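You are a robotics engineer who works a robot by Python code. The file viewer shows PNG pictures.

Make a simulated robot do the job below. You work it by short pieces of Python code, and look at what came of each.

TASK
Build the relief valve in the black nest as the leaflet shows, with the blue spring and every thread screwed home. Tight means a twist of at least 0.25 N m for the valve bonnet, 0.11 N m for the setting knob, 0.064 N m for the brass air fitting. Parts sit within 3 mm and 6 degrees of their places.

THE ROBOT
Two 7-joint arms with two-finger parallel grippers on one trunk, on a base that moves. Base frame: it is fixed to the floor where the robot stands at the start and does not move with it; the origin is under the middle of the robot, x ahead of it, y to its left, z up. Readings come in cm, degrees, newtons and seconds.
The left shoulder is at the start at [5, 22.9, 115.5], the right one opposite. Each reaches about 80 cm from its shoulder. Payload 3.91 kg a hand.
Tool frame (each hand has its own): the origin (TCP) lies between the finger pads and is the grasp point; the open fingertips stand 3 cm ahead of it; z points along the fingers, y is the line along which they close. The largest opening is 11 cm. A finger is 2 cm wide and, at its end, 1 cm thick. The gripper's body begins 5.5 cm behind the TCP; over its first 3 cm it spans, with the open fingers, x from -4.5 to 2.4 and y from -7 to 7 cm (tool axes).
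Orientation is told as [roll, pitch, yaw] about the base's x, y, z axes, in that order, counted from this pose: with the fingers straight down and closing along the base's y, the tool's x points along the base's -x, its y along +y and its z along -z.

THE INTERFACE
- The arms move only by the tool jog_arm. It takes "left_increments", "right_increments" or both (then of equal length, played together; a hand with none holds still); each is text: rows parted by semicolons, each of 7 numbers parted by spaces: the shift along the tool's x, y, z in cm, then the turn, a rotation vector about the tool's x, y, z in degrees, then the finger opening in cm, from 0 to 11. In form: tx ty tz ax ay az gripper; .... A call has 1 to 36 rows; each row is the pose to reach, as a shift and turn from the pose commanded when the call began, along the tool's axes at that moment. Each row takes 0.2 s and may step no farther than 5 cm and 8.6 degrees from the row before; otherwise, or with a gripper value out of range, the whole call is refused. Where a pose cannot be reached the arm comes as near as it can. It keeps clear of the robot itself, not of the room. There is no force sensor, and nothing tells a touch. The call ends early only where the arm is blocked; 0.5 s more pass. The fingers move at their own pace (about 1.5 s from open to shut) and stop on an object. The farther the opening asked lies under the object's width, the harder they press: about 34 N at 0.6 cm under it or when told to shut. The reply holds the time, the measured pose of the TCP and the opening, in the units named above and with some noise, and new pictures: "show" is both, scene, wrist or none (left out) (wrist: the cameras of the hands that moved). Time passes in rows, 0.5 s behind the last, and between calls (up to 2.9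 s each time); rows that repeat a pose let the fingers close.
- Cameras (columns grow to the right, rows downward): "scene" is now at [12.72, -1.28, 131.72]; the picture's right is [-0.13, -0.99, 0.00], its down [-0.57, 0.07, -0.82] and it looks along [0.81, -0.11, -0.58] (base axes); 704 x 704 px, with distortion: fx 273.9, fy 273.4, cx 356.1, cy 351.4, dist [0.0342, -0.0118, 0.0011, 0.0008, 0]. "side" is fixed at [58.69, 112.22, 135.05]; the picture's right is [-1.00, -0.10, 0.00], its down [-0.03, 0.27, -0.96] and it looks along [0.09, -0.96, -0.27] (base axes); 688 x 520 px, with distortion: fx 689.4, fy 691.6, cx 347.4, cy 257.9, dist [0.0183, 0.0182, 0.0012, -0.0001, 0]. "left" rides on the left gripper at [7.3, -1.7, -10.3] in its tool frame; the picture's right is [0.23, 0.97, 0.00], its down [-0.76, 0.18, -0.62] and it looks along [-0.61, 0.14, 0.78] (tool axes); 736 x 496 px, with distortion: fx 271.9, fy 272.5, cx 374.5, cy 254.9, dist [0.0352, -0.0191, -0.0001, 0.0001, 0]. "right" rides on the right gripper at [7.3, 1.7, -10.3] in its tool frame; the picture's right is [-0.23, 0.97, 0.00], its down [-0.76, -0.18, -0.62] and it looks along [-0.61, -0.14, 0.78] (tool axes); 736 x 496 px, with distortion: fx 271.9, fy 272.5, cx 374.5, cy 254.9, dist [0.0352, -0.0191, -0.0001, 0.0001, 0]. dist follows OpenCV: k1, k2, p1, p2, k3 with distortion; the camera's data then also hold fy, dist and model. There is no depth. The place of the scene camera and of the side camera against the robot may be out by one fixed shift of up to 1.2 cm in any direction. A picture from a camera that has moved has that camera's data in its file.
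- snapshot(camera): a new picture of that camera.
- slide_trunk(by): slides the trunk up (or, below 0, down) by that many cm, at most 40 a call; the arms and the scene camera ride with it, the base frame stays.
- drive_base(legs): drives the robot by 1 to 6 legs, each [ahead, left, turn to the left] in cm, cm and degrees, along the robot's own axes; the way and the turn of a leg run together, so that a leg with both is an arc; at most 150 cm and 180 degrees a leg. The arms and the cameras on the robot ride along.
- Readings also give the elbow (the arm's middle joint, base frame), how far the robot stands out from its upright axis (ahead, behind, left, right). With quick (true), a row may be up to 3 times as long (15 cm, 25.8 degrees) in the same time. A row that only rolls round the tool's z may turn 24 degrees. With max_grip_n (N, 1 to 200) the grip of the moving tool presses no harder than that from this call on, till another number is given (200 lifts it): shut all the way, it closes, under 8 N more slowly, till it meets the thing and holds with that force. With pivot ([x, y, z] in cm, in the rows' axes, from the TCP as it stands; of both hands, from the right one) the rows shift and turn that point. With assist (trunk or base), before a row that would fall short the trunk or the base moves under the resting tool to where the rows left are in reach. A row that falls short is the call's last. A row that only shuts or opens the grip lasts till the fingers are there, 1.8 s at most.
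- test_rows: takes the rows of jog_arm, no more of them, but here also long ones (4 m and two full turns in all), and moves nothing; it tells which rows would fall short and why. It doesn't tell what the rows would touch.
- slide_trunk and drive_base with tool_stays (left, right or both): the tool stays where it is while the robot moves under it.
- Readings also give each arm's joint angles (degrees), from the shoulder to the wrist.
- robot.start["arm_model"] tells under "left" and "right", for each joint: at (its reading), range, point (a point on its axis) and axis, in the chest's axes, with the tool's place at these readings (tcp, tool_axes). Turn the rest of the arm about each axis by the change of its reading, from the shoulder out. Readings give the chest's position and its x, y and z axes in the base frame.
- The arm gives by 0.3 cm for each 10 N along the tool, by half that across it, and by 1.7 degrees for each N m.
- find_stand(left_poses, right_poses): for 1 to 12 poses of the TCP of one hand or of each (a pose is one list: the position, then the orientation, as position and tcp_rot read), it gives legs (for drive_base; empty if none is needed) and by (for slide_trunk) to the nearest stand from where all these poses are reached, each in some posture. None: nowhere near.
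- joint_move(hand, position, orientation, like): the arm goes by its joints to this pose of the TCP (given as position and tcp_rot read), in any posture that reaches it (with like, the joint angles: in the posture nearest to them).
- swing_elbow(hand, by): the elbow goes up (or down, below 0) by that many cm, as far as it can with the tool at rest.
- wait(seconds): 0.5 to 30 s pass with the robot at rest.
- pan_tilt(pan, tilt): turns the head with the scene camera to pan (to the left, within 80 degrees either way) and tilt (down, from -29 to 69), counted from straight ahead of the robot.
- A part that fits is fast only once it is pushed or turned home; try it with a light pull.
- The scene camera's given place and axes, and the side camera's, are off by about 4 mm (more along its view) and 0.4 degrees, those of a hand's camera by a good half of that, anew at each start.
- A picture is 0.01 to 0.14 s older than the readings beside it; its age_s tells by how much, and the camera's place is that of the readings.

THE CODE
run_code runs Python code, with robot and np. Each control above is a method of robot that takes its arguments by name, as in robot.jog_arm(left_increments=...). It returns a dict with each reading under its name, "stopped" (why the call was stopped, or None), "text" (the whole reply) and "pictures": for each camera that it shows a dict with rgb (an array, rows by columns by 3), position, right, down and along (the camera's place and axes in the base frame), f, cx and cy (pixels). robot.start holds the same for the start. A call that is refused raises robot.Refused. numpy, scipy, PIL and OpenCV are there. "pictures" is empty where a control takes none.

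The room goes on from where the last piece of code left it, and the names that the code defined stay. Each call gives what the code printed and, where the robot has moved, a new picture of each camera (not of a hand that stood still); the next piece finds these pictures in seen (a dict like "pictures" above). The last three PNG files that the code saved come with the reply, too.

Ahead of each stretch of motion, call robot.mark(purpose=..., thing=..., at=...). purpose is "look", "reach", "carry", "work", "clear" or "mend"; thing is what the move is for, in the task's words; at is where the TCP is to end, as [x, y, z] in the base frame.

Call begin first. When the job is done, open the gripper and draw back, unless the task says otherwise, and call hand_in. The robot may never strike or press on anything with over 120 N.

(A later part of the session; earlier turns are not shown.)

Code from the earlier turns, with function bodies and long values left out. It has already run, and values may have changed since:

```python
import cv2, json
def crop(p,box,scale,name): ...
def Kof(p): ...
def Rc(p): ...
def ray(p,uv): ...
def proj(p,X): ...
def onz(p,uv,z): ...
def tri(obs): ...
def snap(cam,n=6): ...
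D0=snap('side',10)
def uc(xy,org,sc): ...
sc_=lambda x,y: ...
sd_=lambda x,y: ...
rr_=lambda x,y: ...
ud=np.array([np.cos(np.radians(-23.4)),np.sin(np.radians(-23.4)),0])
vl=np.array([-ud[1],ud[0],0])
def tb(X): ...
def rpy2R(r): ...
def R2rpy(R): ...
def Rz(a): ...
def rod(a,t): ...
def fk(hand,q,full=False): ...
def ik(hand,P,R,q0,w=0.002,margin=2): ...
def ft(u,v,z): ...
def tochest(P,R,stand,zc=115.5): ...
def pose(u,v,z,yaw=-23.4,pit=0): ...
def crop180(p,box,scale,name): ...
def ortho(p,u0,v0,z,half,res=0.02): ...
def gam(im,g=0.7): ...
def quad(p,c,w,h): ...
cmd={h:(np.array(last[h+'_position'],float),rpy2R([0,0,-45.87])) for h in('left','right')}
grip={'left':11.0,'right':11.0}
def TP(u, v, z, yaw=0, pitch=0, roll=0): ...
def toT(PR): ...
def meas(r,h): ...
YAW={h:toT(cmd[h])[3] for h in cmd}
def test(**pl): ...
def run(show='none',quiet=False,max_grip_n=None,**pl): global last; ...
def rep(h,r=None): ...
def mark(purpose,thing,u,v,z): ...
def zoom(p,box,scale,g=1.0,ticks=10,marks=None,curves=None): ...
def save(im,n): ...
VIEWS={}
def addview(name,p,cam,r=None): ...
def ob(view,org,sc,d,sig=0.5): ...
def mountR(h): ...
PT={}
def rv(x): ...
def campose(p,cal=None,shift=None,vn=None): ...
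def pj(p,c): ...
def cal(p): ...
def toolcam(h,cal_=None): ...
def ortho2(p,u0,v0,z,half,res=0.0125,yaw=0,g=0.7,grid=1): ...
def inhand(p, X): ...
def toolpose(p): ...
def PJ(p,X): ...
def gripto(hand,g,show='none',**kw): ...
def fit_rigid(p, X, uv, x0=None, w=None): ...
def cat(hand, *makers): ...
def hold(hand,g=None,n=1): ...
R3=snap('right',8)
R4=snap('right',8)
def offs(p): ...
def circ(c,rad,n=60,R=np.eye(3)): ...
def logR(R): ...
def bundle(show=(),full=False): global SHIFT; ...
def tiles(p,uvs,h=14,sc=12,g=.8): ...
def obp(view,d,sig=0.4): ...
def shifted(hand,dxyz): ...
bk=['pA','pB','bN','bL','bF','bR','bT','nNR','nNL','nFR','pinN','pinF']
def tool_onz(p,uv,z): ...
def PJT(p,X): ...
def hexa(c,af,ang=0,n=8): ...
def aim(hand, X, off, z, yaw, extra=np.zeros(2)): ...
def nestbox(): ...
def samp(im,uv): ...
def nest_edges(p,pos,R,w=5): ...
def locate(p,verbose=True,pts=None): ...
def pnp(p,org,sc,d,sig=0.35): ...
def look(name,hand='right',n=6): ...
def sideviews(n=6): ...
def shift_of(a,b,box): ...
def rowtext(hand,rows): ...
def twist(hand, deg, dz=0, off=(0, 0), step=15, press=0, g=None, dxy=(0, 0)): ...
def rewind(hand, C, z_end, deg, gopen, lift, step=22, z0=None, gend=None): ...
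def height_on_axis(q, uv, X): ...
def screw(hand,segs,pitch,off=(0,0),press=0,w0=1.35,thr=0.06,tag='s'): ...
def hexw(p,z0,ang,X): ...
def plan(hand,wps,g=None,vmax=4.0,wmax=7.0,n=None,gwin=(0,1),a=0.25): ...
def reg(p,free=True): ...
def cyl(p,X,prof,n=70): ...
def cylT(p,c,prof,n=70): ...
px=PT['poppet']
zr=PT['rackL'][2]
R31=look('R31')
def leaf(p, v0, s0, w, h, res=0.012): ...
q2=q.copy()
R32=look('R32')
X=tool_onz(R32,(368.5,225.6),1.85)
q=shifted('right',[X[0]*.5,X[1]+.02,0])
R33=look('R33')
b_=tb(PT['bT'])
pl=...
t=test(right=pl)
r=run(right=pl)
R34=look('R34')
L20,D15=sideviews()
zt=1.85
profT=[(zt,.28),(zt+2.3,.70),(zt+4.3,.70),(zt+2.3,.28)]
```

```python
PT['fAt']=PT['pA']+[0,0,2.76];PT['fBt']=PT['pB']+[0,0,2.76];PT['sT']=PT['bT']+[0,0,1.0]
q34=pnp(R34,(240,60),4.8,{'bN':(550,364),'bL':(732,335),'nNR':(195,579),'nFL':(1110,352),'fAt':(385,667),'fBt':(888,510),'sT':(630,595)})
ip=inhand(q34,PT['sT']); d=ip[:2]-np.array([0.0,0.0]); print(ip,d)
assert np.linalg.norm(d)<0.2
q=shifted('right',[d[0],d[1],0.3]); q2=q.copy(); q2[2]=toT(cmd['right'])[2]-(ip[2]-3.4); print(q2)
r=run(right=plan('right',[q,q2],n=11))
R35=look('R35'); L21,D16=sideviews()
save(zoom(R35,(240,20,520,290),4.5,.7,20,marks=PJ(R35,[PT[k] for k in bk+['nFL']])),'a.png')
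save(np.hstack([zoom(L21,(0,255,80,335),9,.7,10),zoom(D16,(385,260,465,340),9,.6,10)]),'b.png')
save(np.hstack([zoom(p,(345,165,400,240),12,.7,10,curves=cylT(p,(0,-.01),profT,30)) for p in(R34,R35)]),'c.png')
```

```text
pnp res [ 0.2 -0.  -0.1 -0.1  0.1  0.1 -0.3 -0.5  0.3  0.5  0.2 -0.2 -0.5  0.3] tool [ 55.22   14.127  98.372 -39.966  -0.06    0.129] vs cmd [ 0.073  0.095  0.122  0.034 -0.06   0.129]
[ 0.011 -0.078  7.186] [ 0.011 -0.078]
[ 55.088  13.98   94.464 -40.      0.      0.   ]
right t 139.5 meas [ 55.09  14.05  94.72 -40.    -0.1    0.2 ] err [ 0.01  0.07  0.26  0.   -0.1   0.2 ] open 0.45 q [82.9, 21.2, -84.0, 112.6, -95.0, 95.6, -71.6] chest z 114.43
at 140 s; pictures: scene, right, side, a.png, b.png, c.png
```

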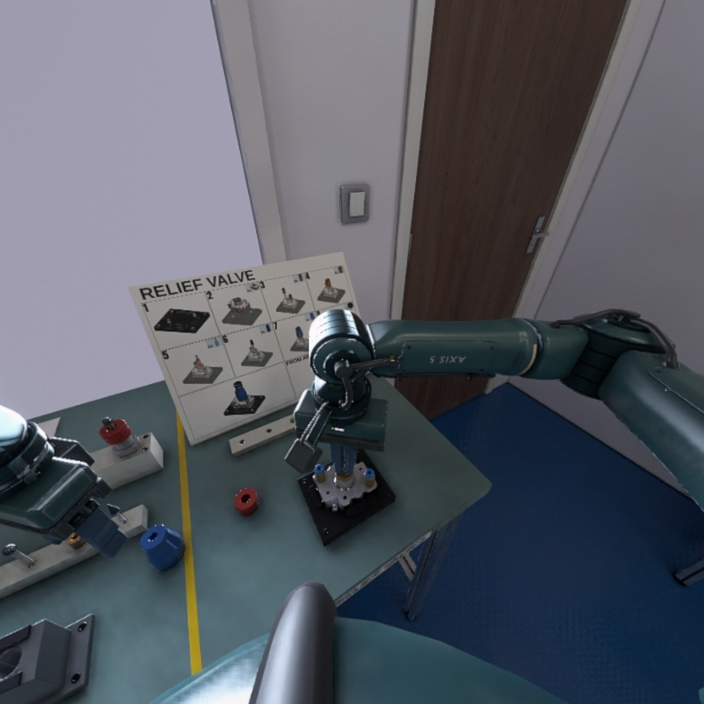

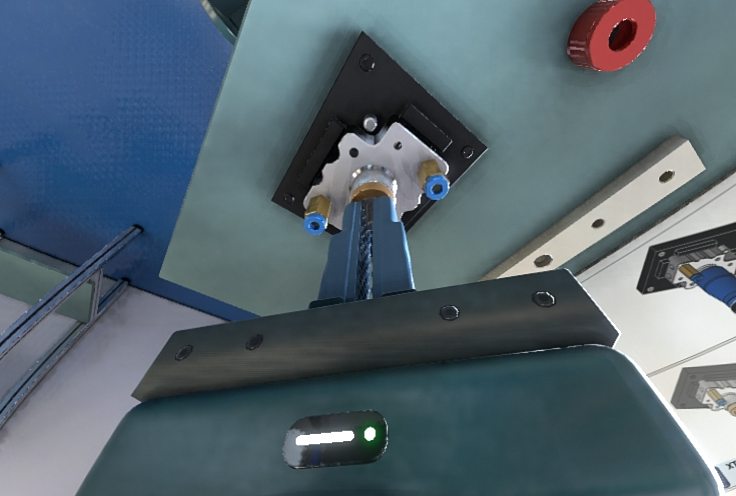

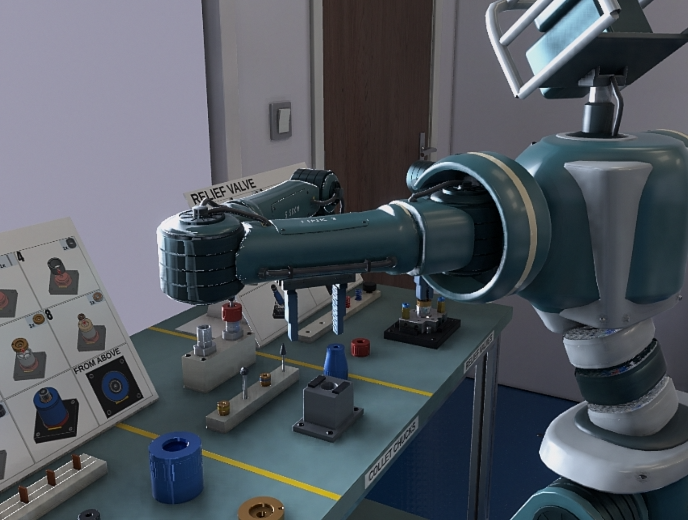

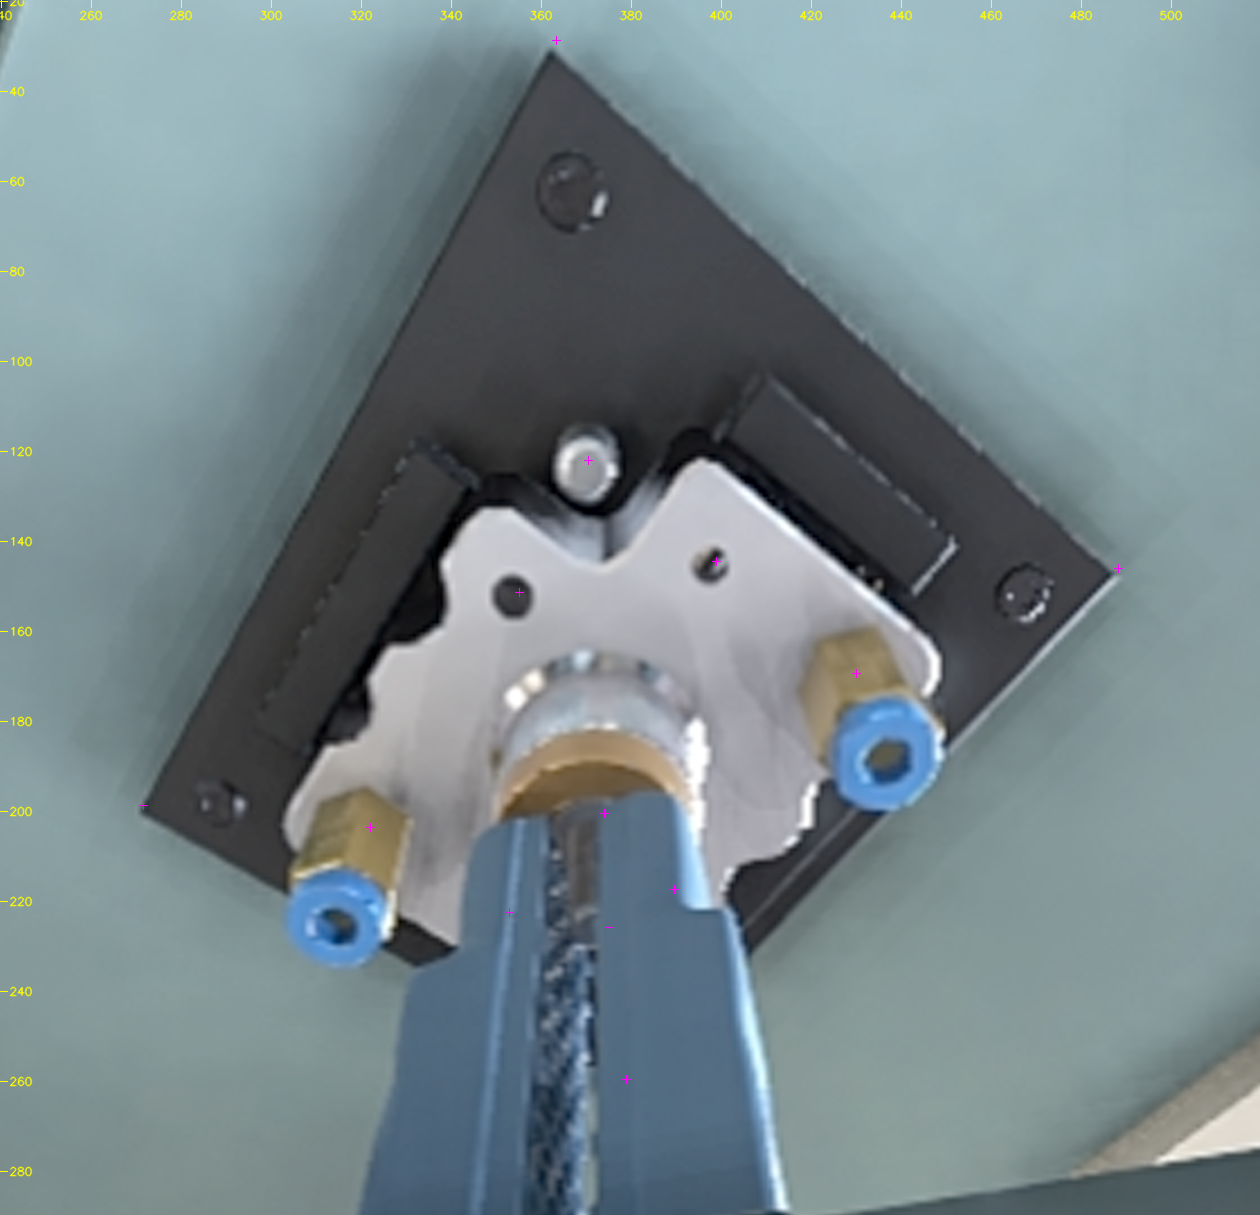

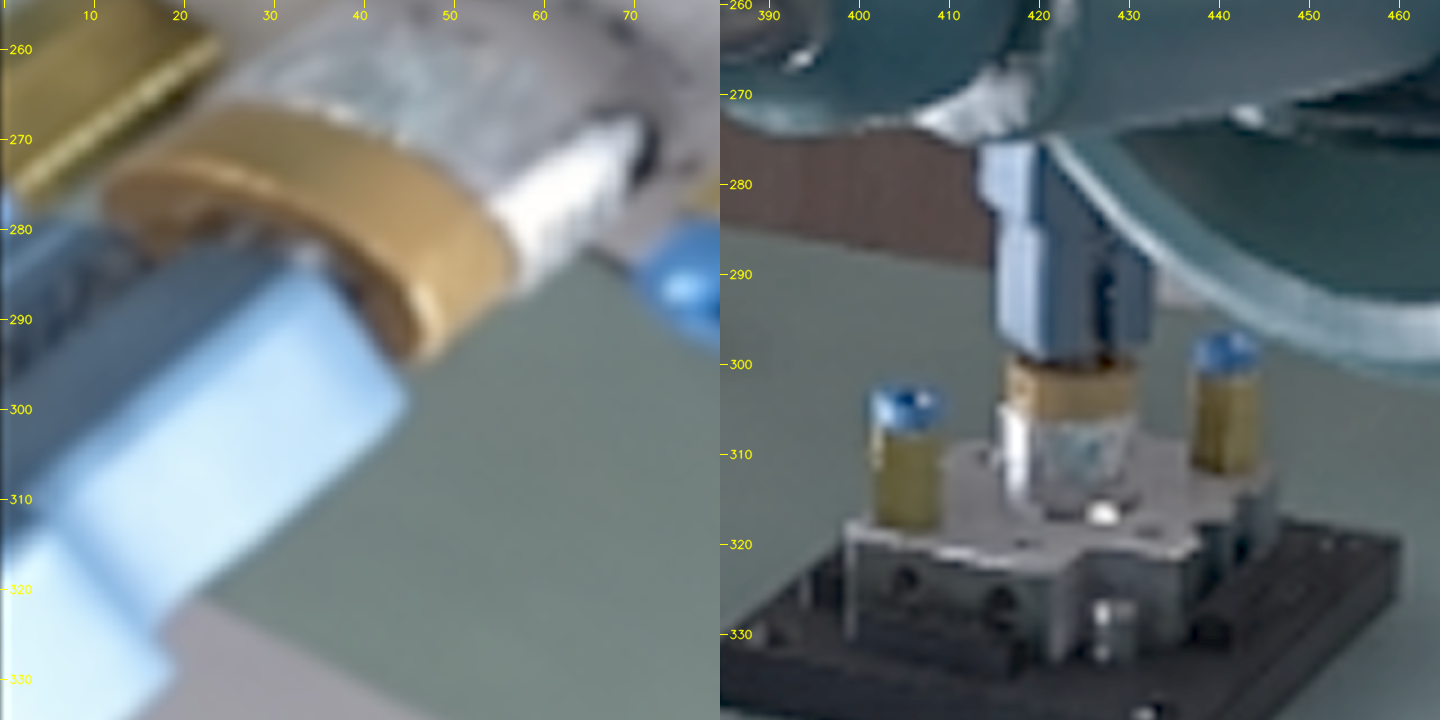

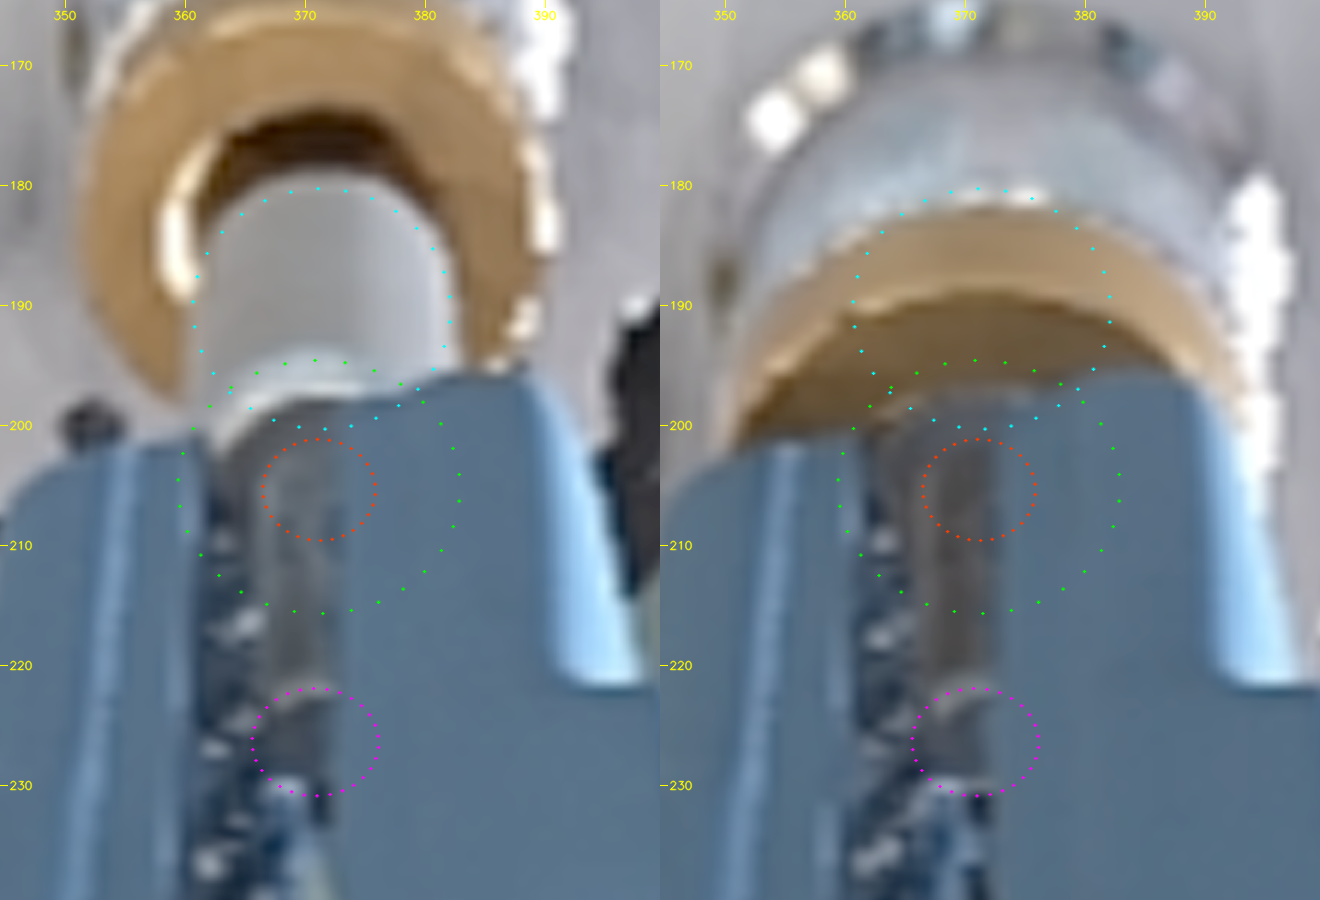

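```python
q35=pnp(R35,(240,20),4.5,{'bN':(513,596),'bL':(710,565),'nNR':(140,812),'nFL':(1119,573),'nNL':(551,50),'fAt':(335,926),'fBt':(888,762)})
print('stem top',toT(toolpose(q35))[2]-1.85,inhand(q35,PT['sT']))
sp,e=tri([(cal(VIEWS['R4']),uc((561,443),(0,40),5.5)),(cal(VIEWS['R5']),uc((92,150),(0,90),2.8)),(cal(D0),uc((733,205),(322,280),20)),(cal(VIEWS['R11']),(68.5,246.5)),(cal(VIEWS['R9']),(179.5,323))]); PT['spring']=sp
s_=tb(sp); print(s_,e)
q=toT(cmd['right'])
pl=cat('right',lambda:hold('right',1.5),lambda:plan('right',[(q[0]+.05,q[1]+.05,96.6,-40),(59,12.5,97.6,-35),(70.5,7.6,94.5,-18),(s_[0],s_[1]-.05,92.3,-15)],g=2.6,gwin=(0.3,0.8),vmax=3.0,wmax=7,a=0.25))
t=test(right=pl); assert 'every row' in t['text']
mark('reach','blue spring',s_[0],s_[1],90.0)
r=run(right=pl)
R36=look('R36'); L22,D17=sideviews()
profS=[(sp[2],.67),(sp[2],.45),(zr,.75)]
save(zoom(R36,(325,140,425,240),10,.8,10,curves=cyl(R36,sp,profS,30)),'a.png')
save(np.hstack([zoom(L22,(0,255,80,335),9,.7,10),zoom(D17,(385,260,465,340),9,.6,10)]),'c.png')
```

```text
pnp res [ 0.4  0.2  0.3  0.1 -0.1 -0.7 -1.4 -0.1 -0.1 -0.6  0.3  0.4 -0.2  0.1] tool [ 55.073  14.05   94.913 -40.015  -0.078   0.169] vs cmd [-0.014  0.07   0.449 -0.015 -0.078  0.169]
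stem top 93.06263624565874 [-0.053  0.08   3.727]
[72.726  6.701 87.863] [0.05, 0.05, 0.13, 0.04, 0.21]
every row is in reach
right t 142.4 meas [ 72.51   6.63  92.09 -15.2   -0.1   -0.3 ] err [-0.22 -0.02 -0.21 -0.2  -0.1  -0.3 ] open 2.58 q [83.9, 8.4, -85.7, 62.8, -97.2, 90.4, -133.2] chest z 114.41
at 142 s; pictures: scene, right, side, a.png, c.png
```

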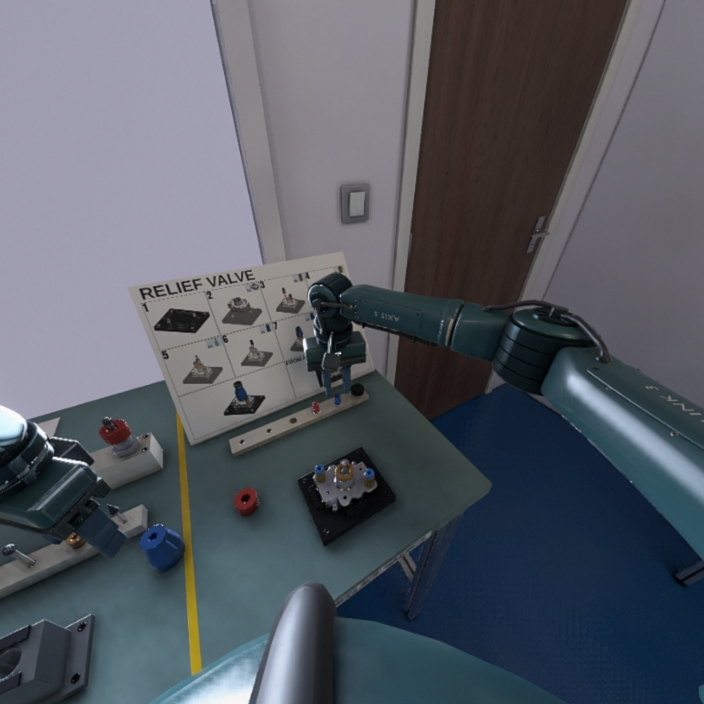

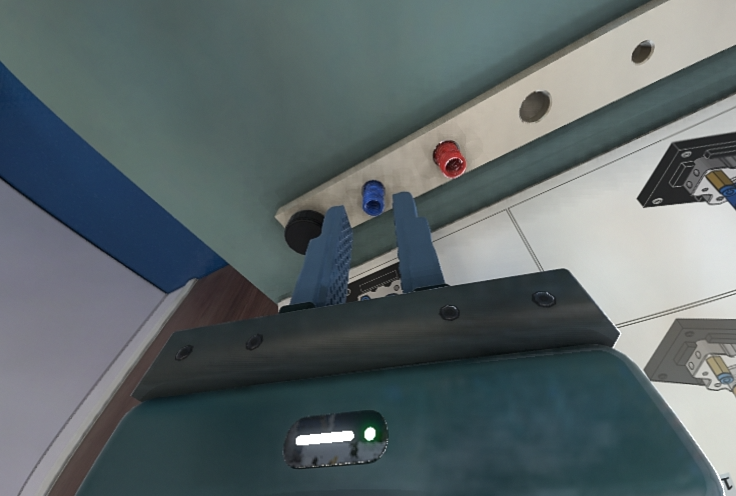

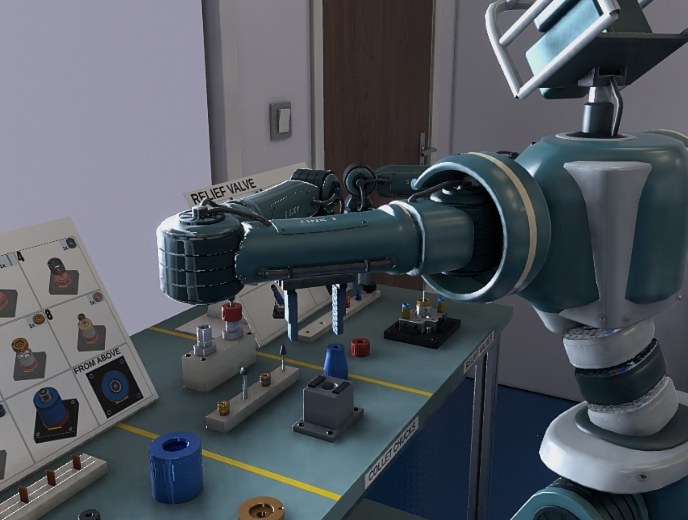

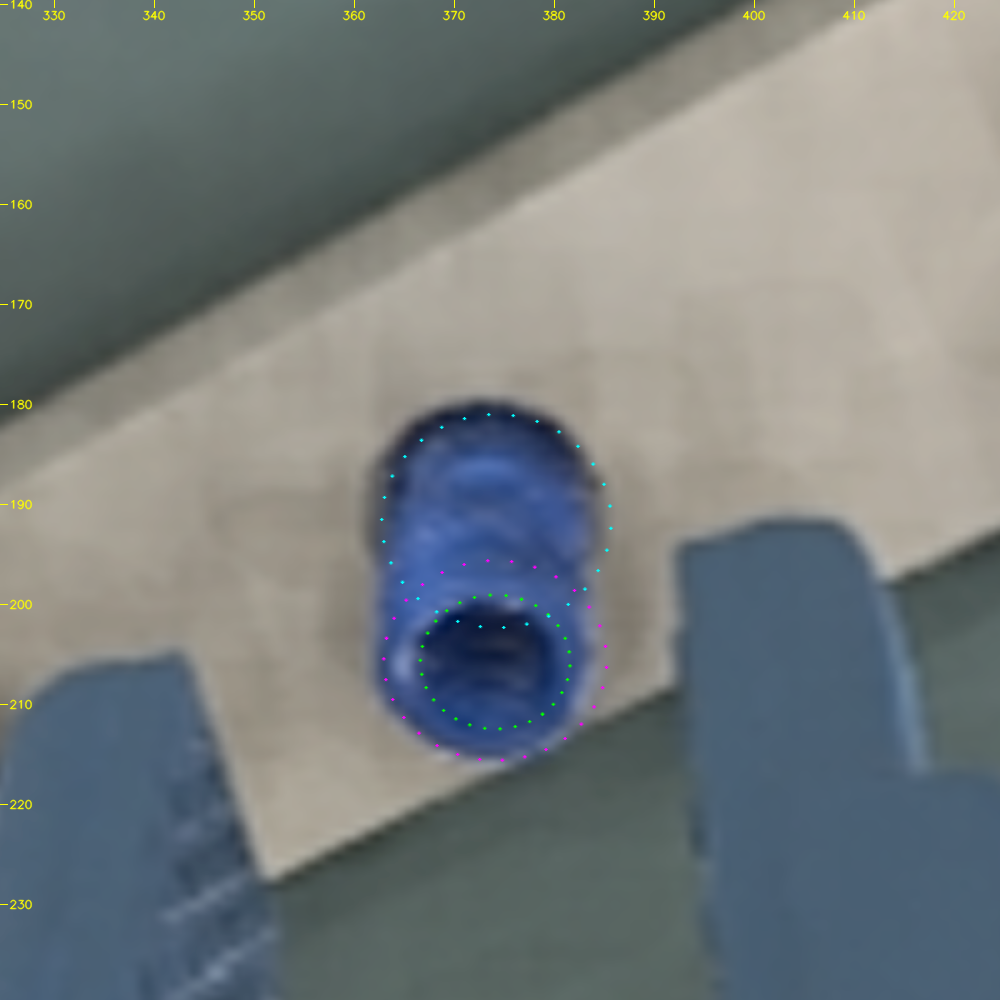

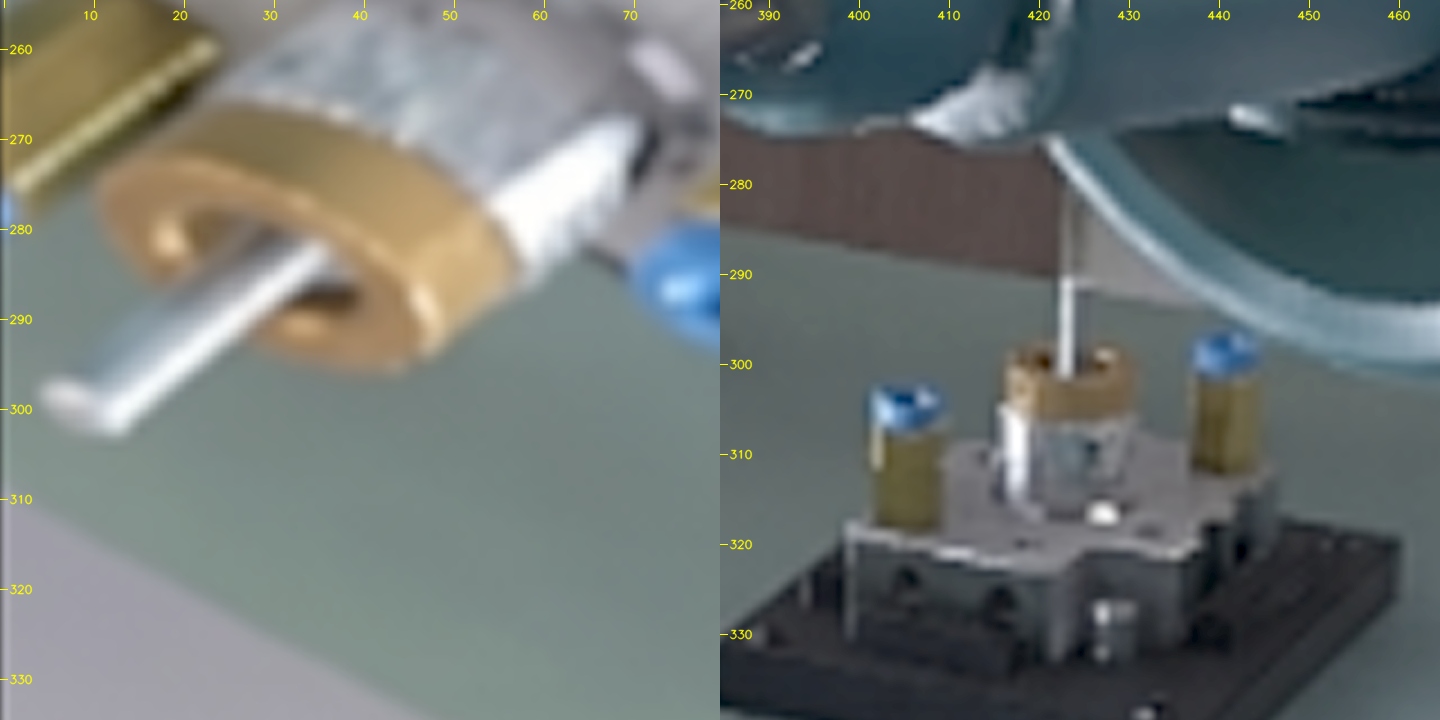

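```python
X=tool_onz(R36,(373.0,206.0),92.2-sp[2]); print(X,offs(R36))
q=shifted('right',[X[0]*.6,X[1]*.8,0.3]); q2=q.copy(); q2[2]=89.8
r=run(right=plan('right',[q,q2],n=6,g=2.1))
R37=look('R37')
zt=89.75-sp[2]
profT=[(zt,.64),(zt,.42),(zt+sp[2]-zr,.75)]
save(zoom(R37,(335,175,410,255),12,.8,10,curves=cylT(R37,(0,-.01),profT,30)),'a.png')
```

```text
[-0.166  0.067  4.337] [-0.153 -0.029 -0.183 -0.181 -0.056 -0.329]
right t 144.2 meas [ 72.71   6.74  89.8  -15.2   -0.1   -0.2 ] err [-0.12  0.07  0.   -0.2  -0.1  -0.2 ] open 2.1 q [81.8, 7.7, -86.8, 61.3, -98.3, 88.0, -133.8] chest z 114.41
at 144 s; pictures: scene, right, side, a.png
```

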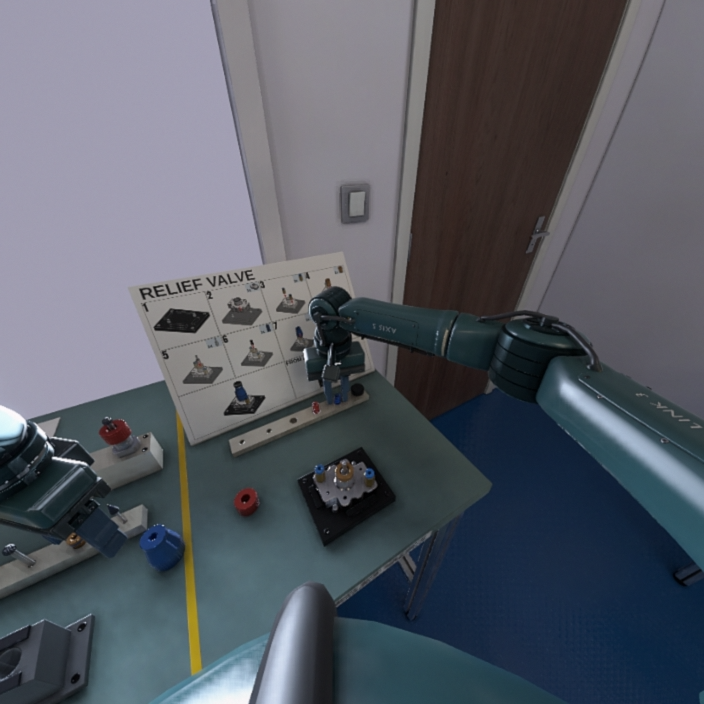

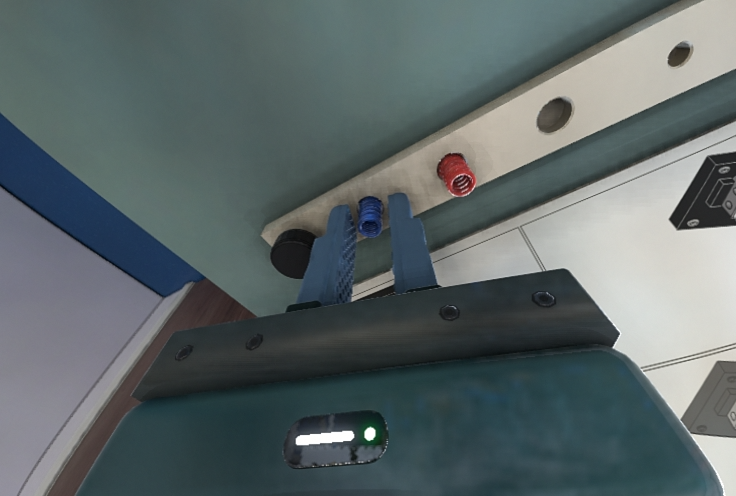

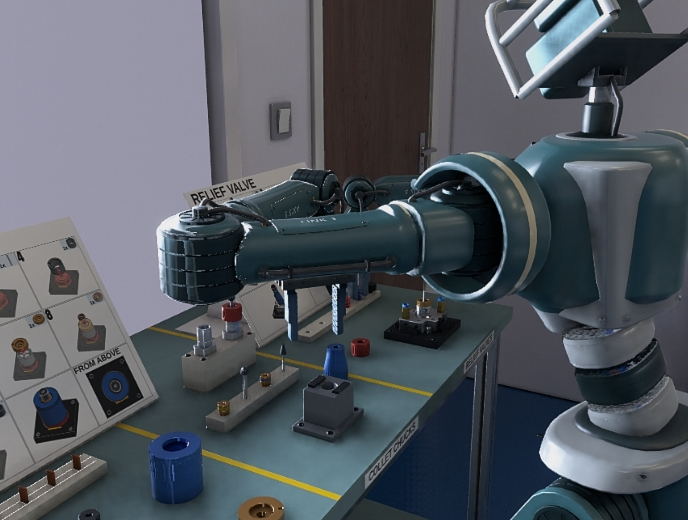

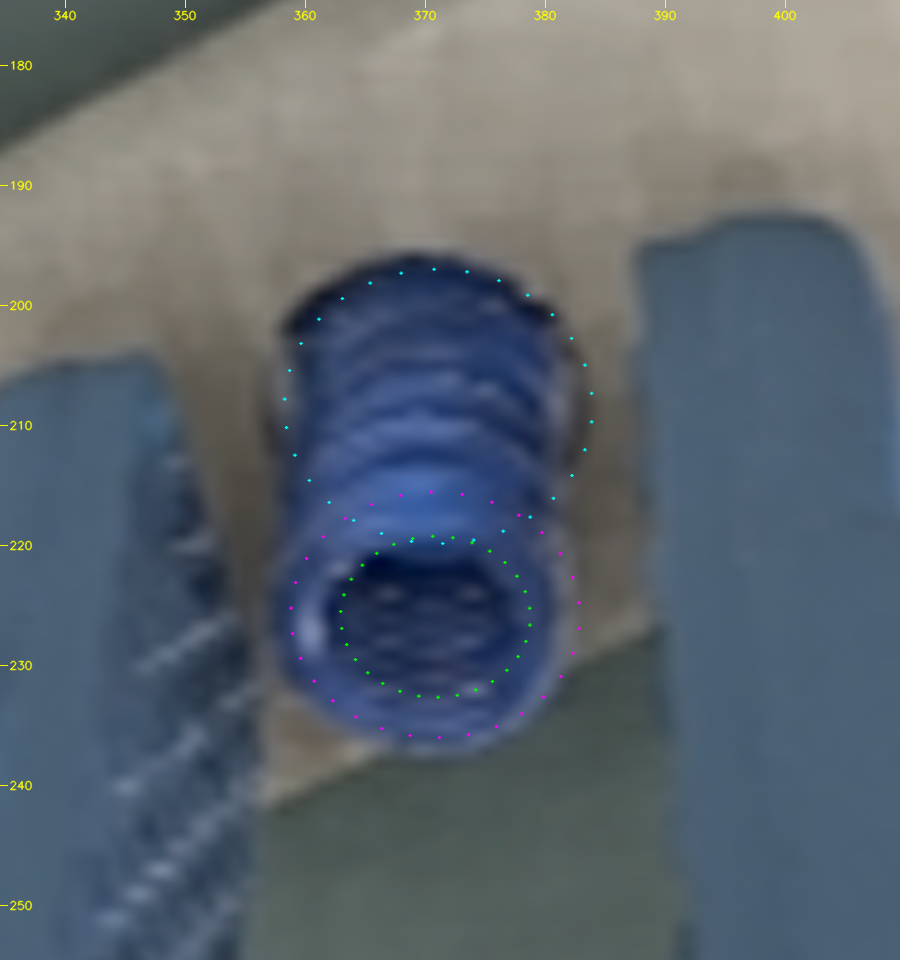

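```python
print(cmd, YAW, grip)
print({k:np.round(tb(v),2) for k,v in PT.items()})
```

```text
{'left': (array([72.8  , 15.895, 97.   ]), array([[-0.448,  0.894,  0.   ],
       [ 0.894,  0.448,  0.   ],
       [ 0.   ,  0.   , -1.   ]])), 'right': (array([ 69.497, -22.799,  89.8  ]), array([[-0.784,  0.621,  0.   ],
       [ 0.621,  0.784,  0.   ],
       [ 0.   ,  0.   , -1.   ]]))} {'left': np.float64(-40.0), 'right': np.float64(-15.0)} {'left': np.float64(6.0), 'right': np.float64(2.1)}
{'airBR': array([79.36, 57.78, 85.26]), 'bonnet': array([59.69, 38.76, 90.34]), 'boss': array([91.98, 46.36, 88.81]), 'fit1': array([72.51, 26.68, 88.63]), 'fit2': array([72.57, 21.7 , 88.63]), 'hF': array([94.49, 45.59, 86.92]), 'hL': array([91.04, 49.32, 86.92]), 'hN': array([89.52, 47.13, 86.92]), 'hR': array([92.97, 43.4 , 86.92]), 'knob': array([72.52,  1.76, 87.88]), 'leafBL': array([77.07, 35.11, 85.29]), 'leafI': array([77.42, 34.21, 85.97]), 'nFL': array([60.24, 20.29, 86.16]), 'nFR': array([60.37,  7.92, 86.16]), 'nNR': array([50.06,  7.82, 86.17]), 'nut': array([60.87, 28.18, 86.94]), 'pinF': array([57.49, 11.16, 87.23]), 'pinN': array([52.8 , 16.93, 87.23]), 'poppet': array([72.62, 16.73, 89.72]), 'portA': array([90.42, 42.92, 86.92]), 'portB': array([93.59, 49.8 , 86.92]), 'seat': array([61.81,  0.25, 87.91]), 'yel': array([44.1 , 36.39, 84.83]), 'nNL': array([49.94, 20.17, 86.16]), 'bF': array([57.48, 12.89, 88.29]), 'bL': array([54.76, 17.17, 88.29]), 'bN': array([52.88, 15.25, 88.29]), 'bR': array([55.6 , 10.97, 88.29]), 'bT': array([55.18, 14.08, 90.19]), 'pA': array([53.02, 10.95, 88.29]), 'pB': array([57.34, 17.19, 88.29]), 'rackL': array([70.82, 28.69, 86.  ]), 'seat2': array([66.66, -3.55, 87.91]), 'fAt': array([53.02, 10.95, 91.05]), 'fBt': array([57.34, 17.19,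 91.05]), 'sT': array([55.18, 14.08, 91.19]), 'spring': array([72.73,  6.7 , 87.86])}
at 144 s; pictures: none, as the robot has not moved
```

```python
R38=look('R38','right',6)
save(zoom(R38,(310,170,430,290),7,curves=cylT(R38,(-0.03,-0.07),[(1.9,0.64)])),'a.png')
save(R38['rgb'],'b.png')
```

```text
at 144 s; pictures: a.png, b.png
```

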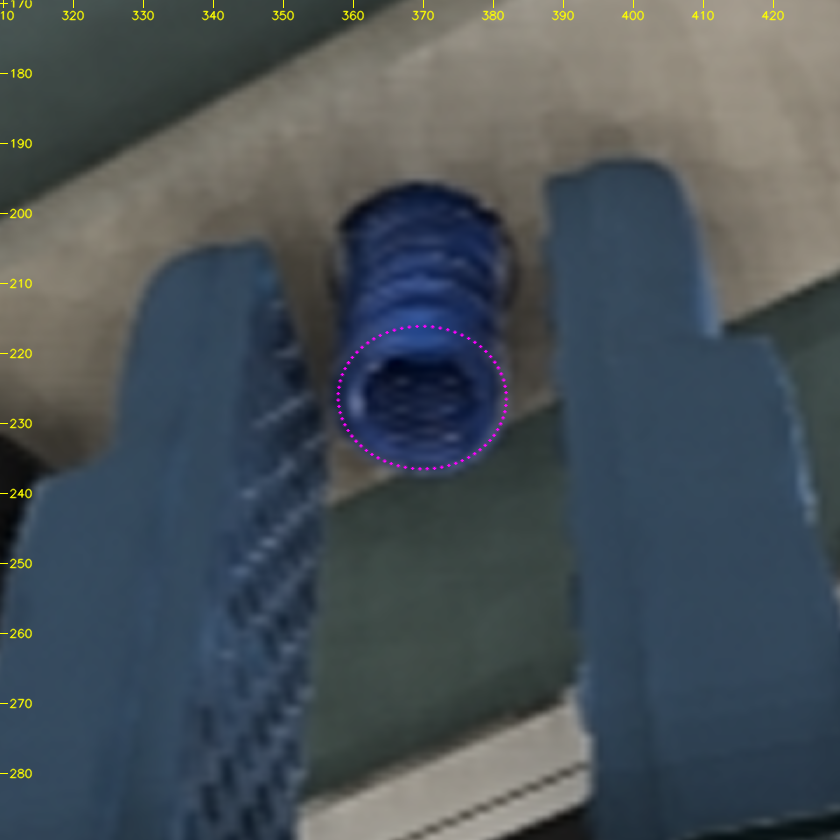

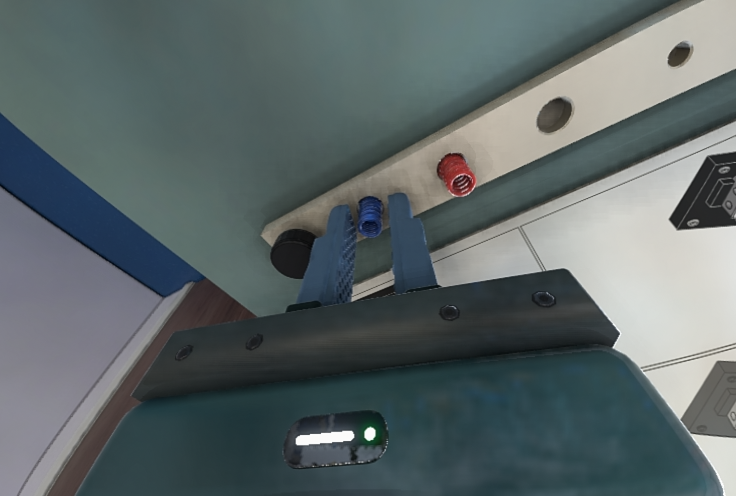

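```python
w=shifted('right',[-0.02,-0.06,0])
mark('reach','blue spring',*w[:3])
r=run(right=dict(rows=[(*TP(*w[:4]),2.1),(*TP(*w[:4]),0.0)],yaw=w[3]),max_grip_n=12)
R39=look('R39','right',4)
save(zoom(R39,(310,170,430,290),7,curves=cylT(R39,(0,0),[(1.9,0.64)])),'a.png')
```

```text
right t 145.3 meas [ 72.97   6.68  89.73 -15.2    0.    -0.2 ] err [ 0.13  0.06 -0.07 -0.2   0.   -0.2 ] open 1.25 q [81.8, 7.6, -86.8, 60.9, -98.3, 88.0, -134.0] chest z 114.41
at 145 s; pictures: scene, right, side, a.png
```

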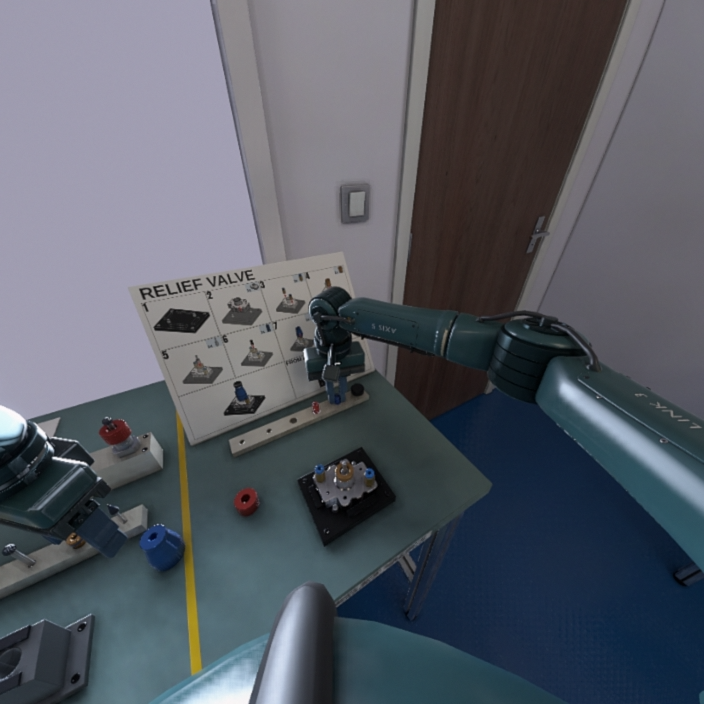

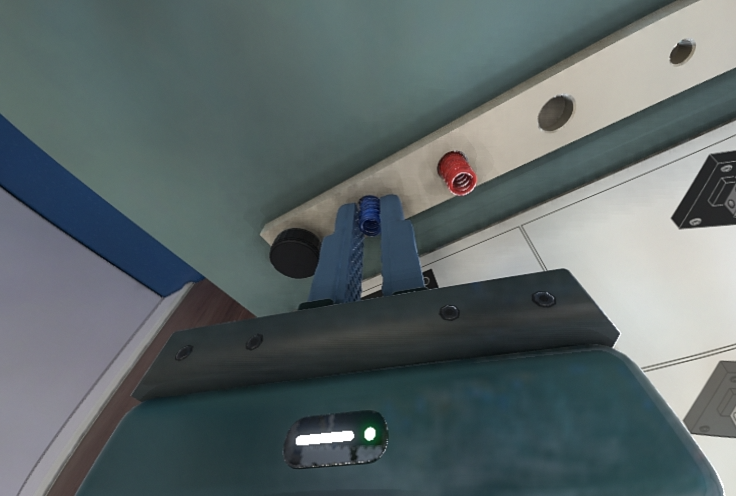

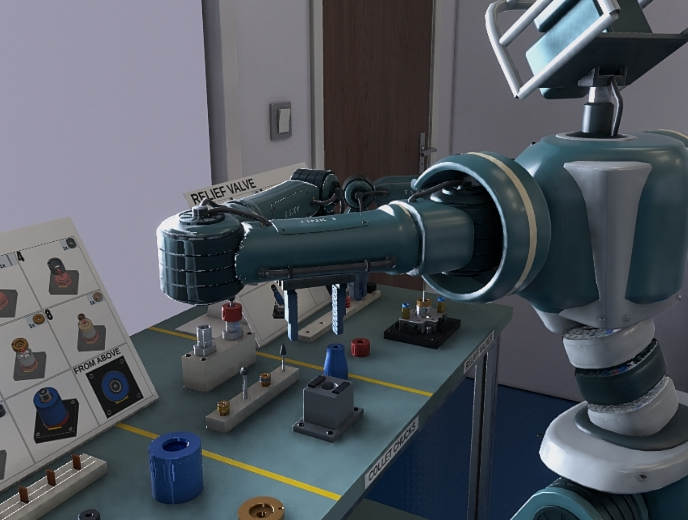

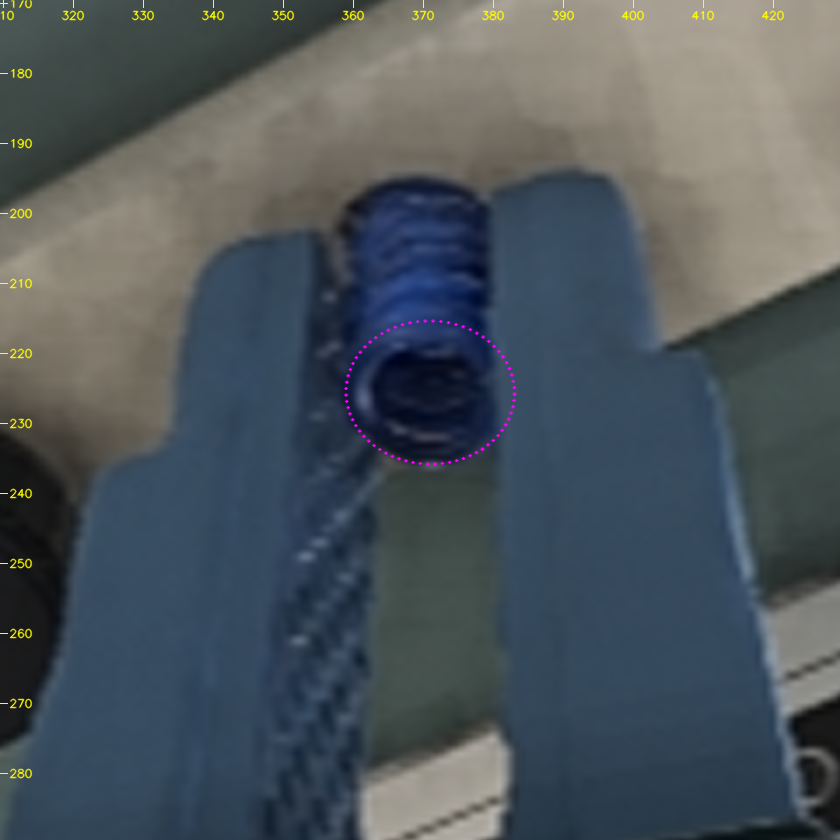

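```python
q=toT(cmd['right']); c=tb(PT['sT'])
mark('carry','blue spring',c[0],c[1],95.5)
pl=plan('right',[(q[0],q[1],92.0,-15),(q[0]-1.5,q[1]+0.6,96.0,-14),(c[0]+5,c[1]-2,99.6,-4),(c[0]+0.4,c[1]-0.15,99.3,0),(c[0],c[1],98.4,0)],vmax=2.6)
print(len(pl['rows']))
t=test(right=pl)
if 'every row' in t['text']:
    r=run(right=pl)
    R40=look('R40','right',6)
    L40,D40=sideviews()
    ks=['nNR','nNL','nFR','nFL','bN','bL','bF','bR','fAt','fBt','sT']
    U=np.array([PJ(R40,PT[k])[0] for k in ks]); print(dict(zip(ks,U.round(1).tolist())))
    x0,y0=(U.min(0)-15).astype(int); x1,y1=(U.max(0)+15).astype(int); print(x0,y0,x1,y1)
    save(zoom(R40,(260,90,480,260),5,marks=U),'a.png')
    save(zoom(L40,(0,150,160,340),5,marks=[PJ(L40,[PT['sT'][0],PT['sT'][1],z])[0] for z in (91.18,93,93.6,96.5)]),'b.png')
```

```text
13
every row is in reach
right t 148.3 meas [55.1  14.13 98.26 -0.2   0.    0.  ] err [-0.08  0.05 -0.14 -0.2   0.    0.  ] open 1.22 q [86.2, 20.5, -80.8, 112.1, -90.4, 98.6, -111.0] chest z 114.43
{'nNR': [270.9, 109.4], 'nNL': [440.4, 59.7], 'nFR': [321.6, 225.7], 'nFL': [450.7, 197.4], 'bN': [378.7, 133.0], 'bL': [409.7, 153.2], 'bF': [362.9, 198.6], 'bR': [333.2, 182.5], 'fAt': [315.2, 163.4], 'fBt': [419.4, 202.0], 'sT': [370.0, 184.6]}
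255 44 465 240
at 148 s; pictures: scene, right, side, a.png, b.png
```

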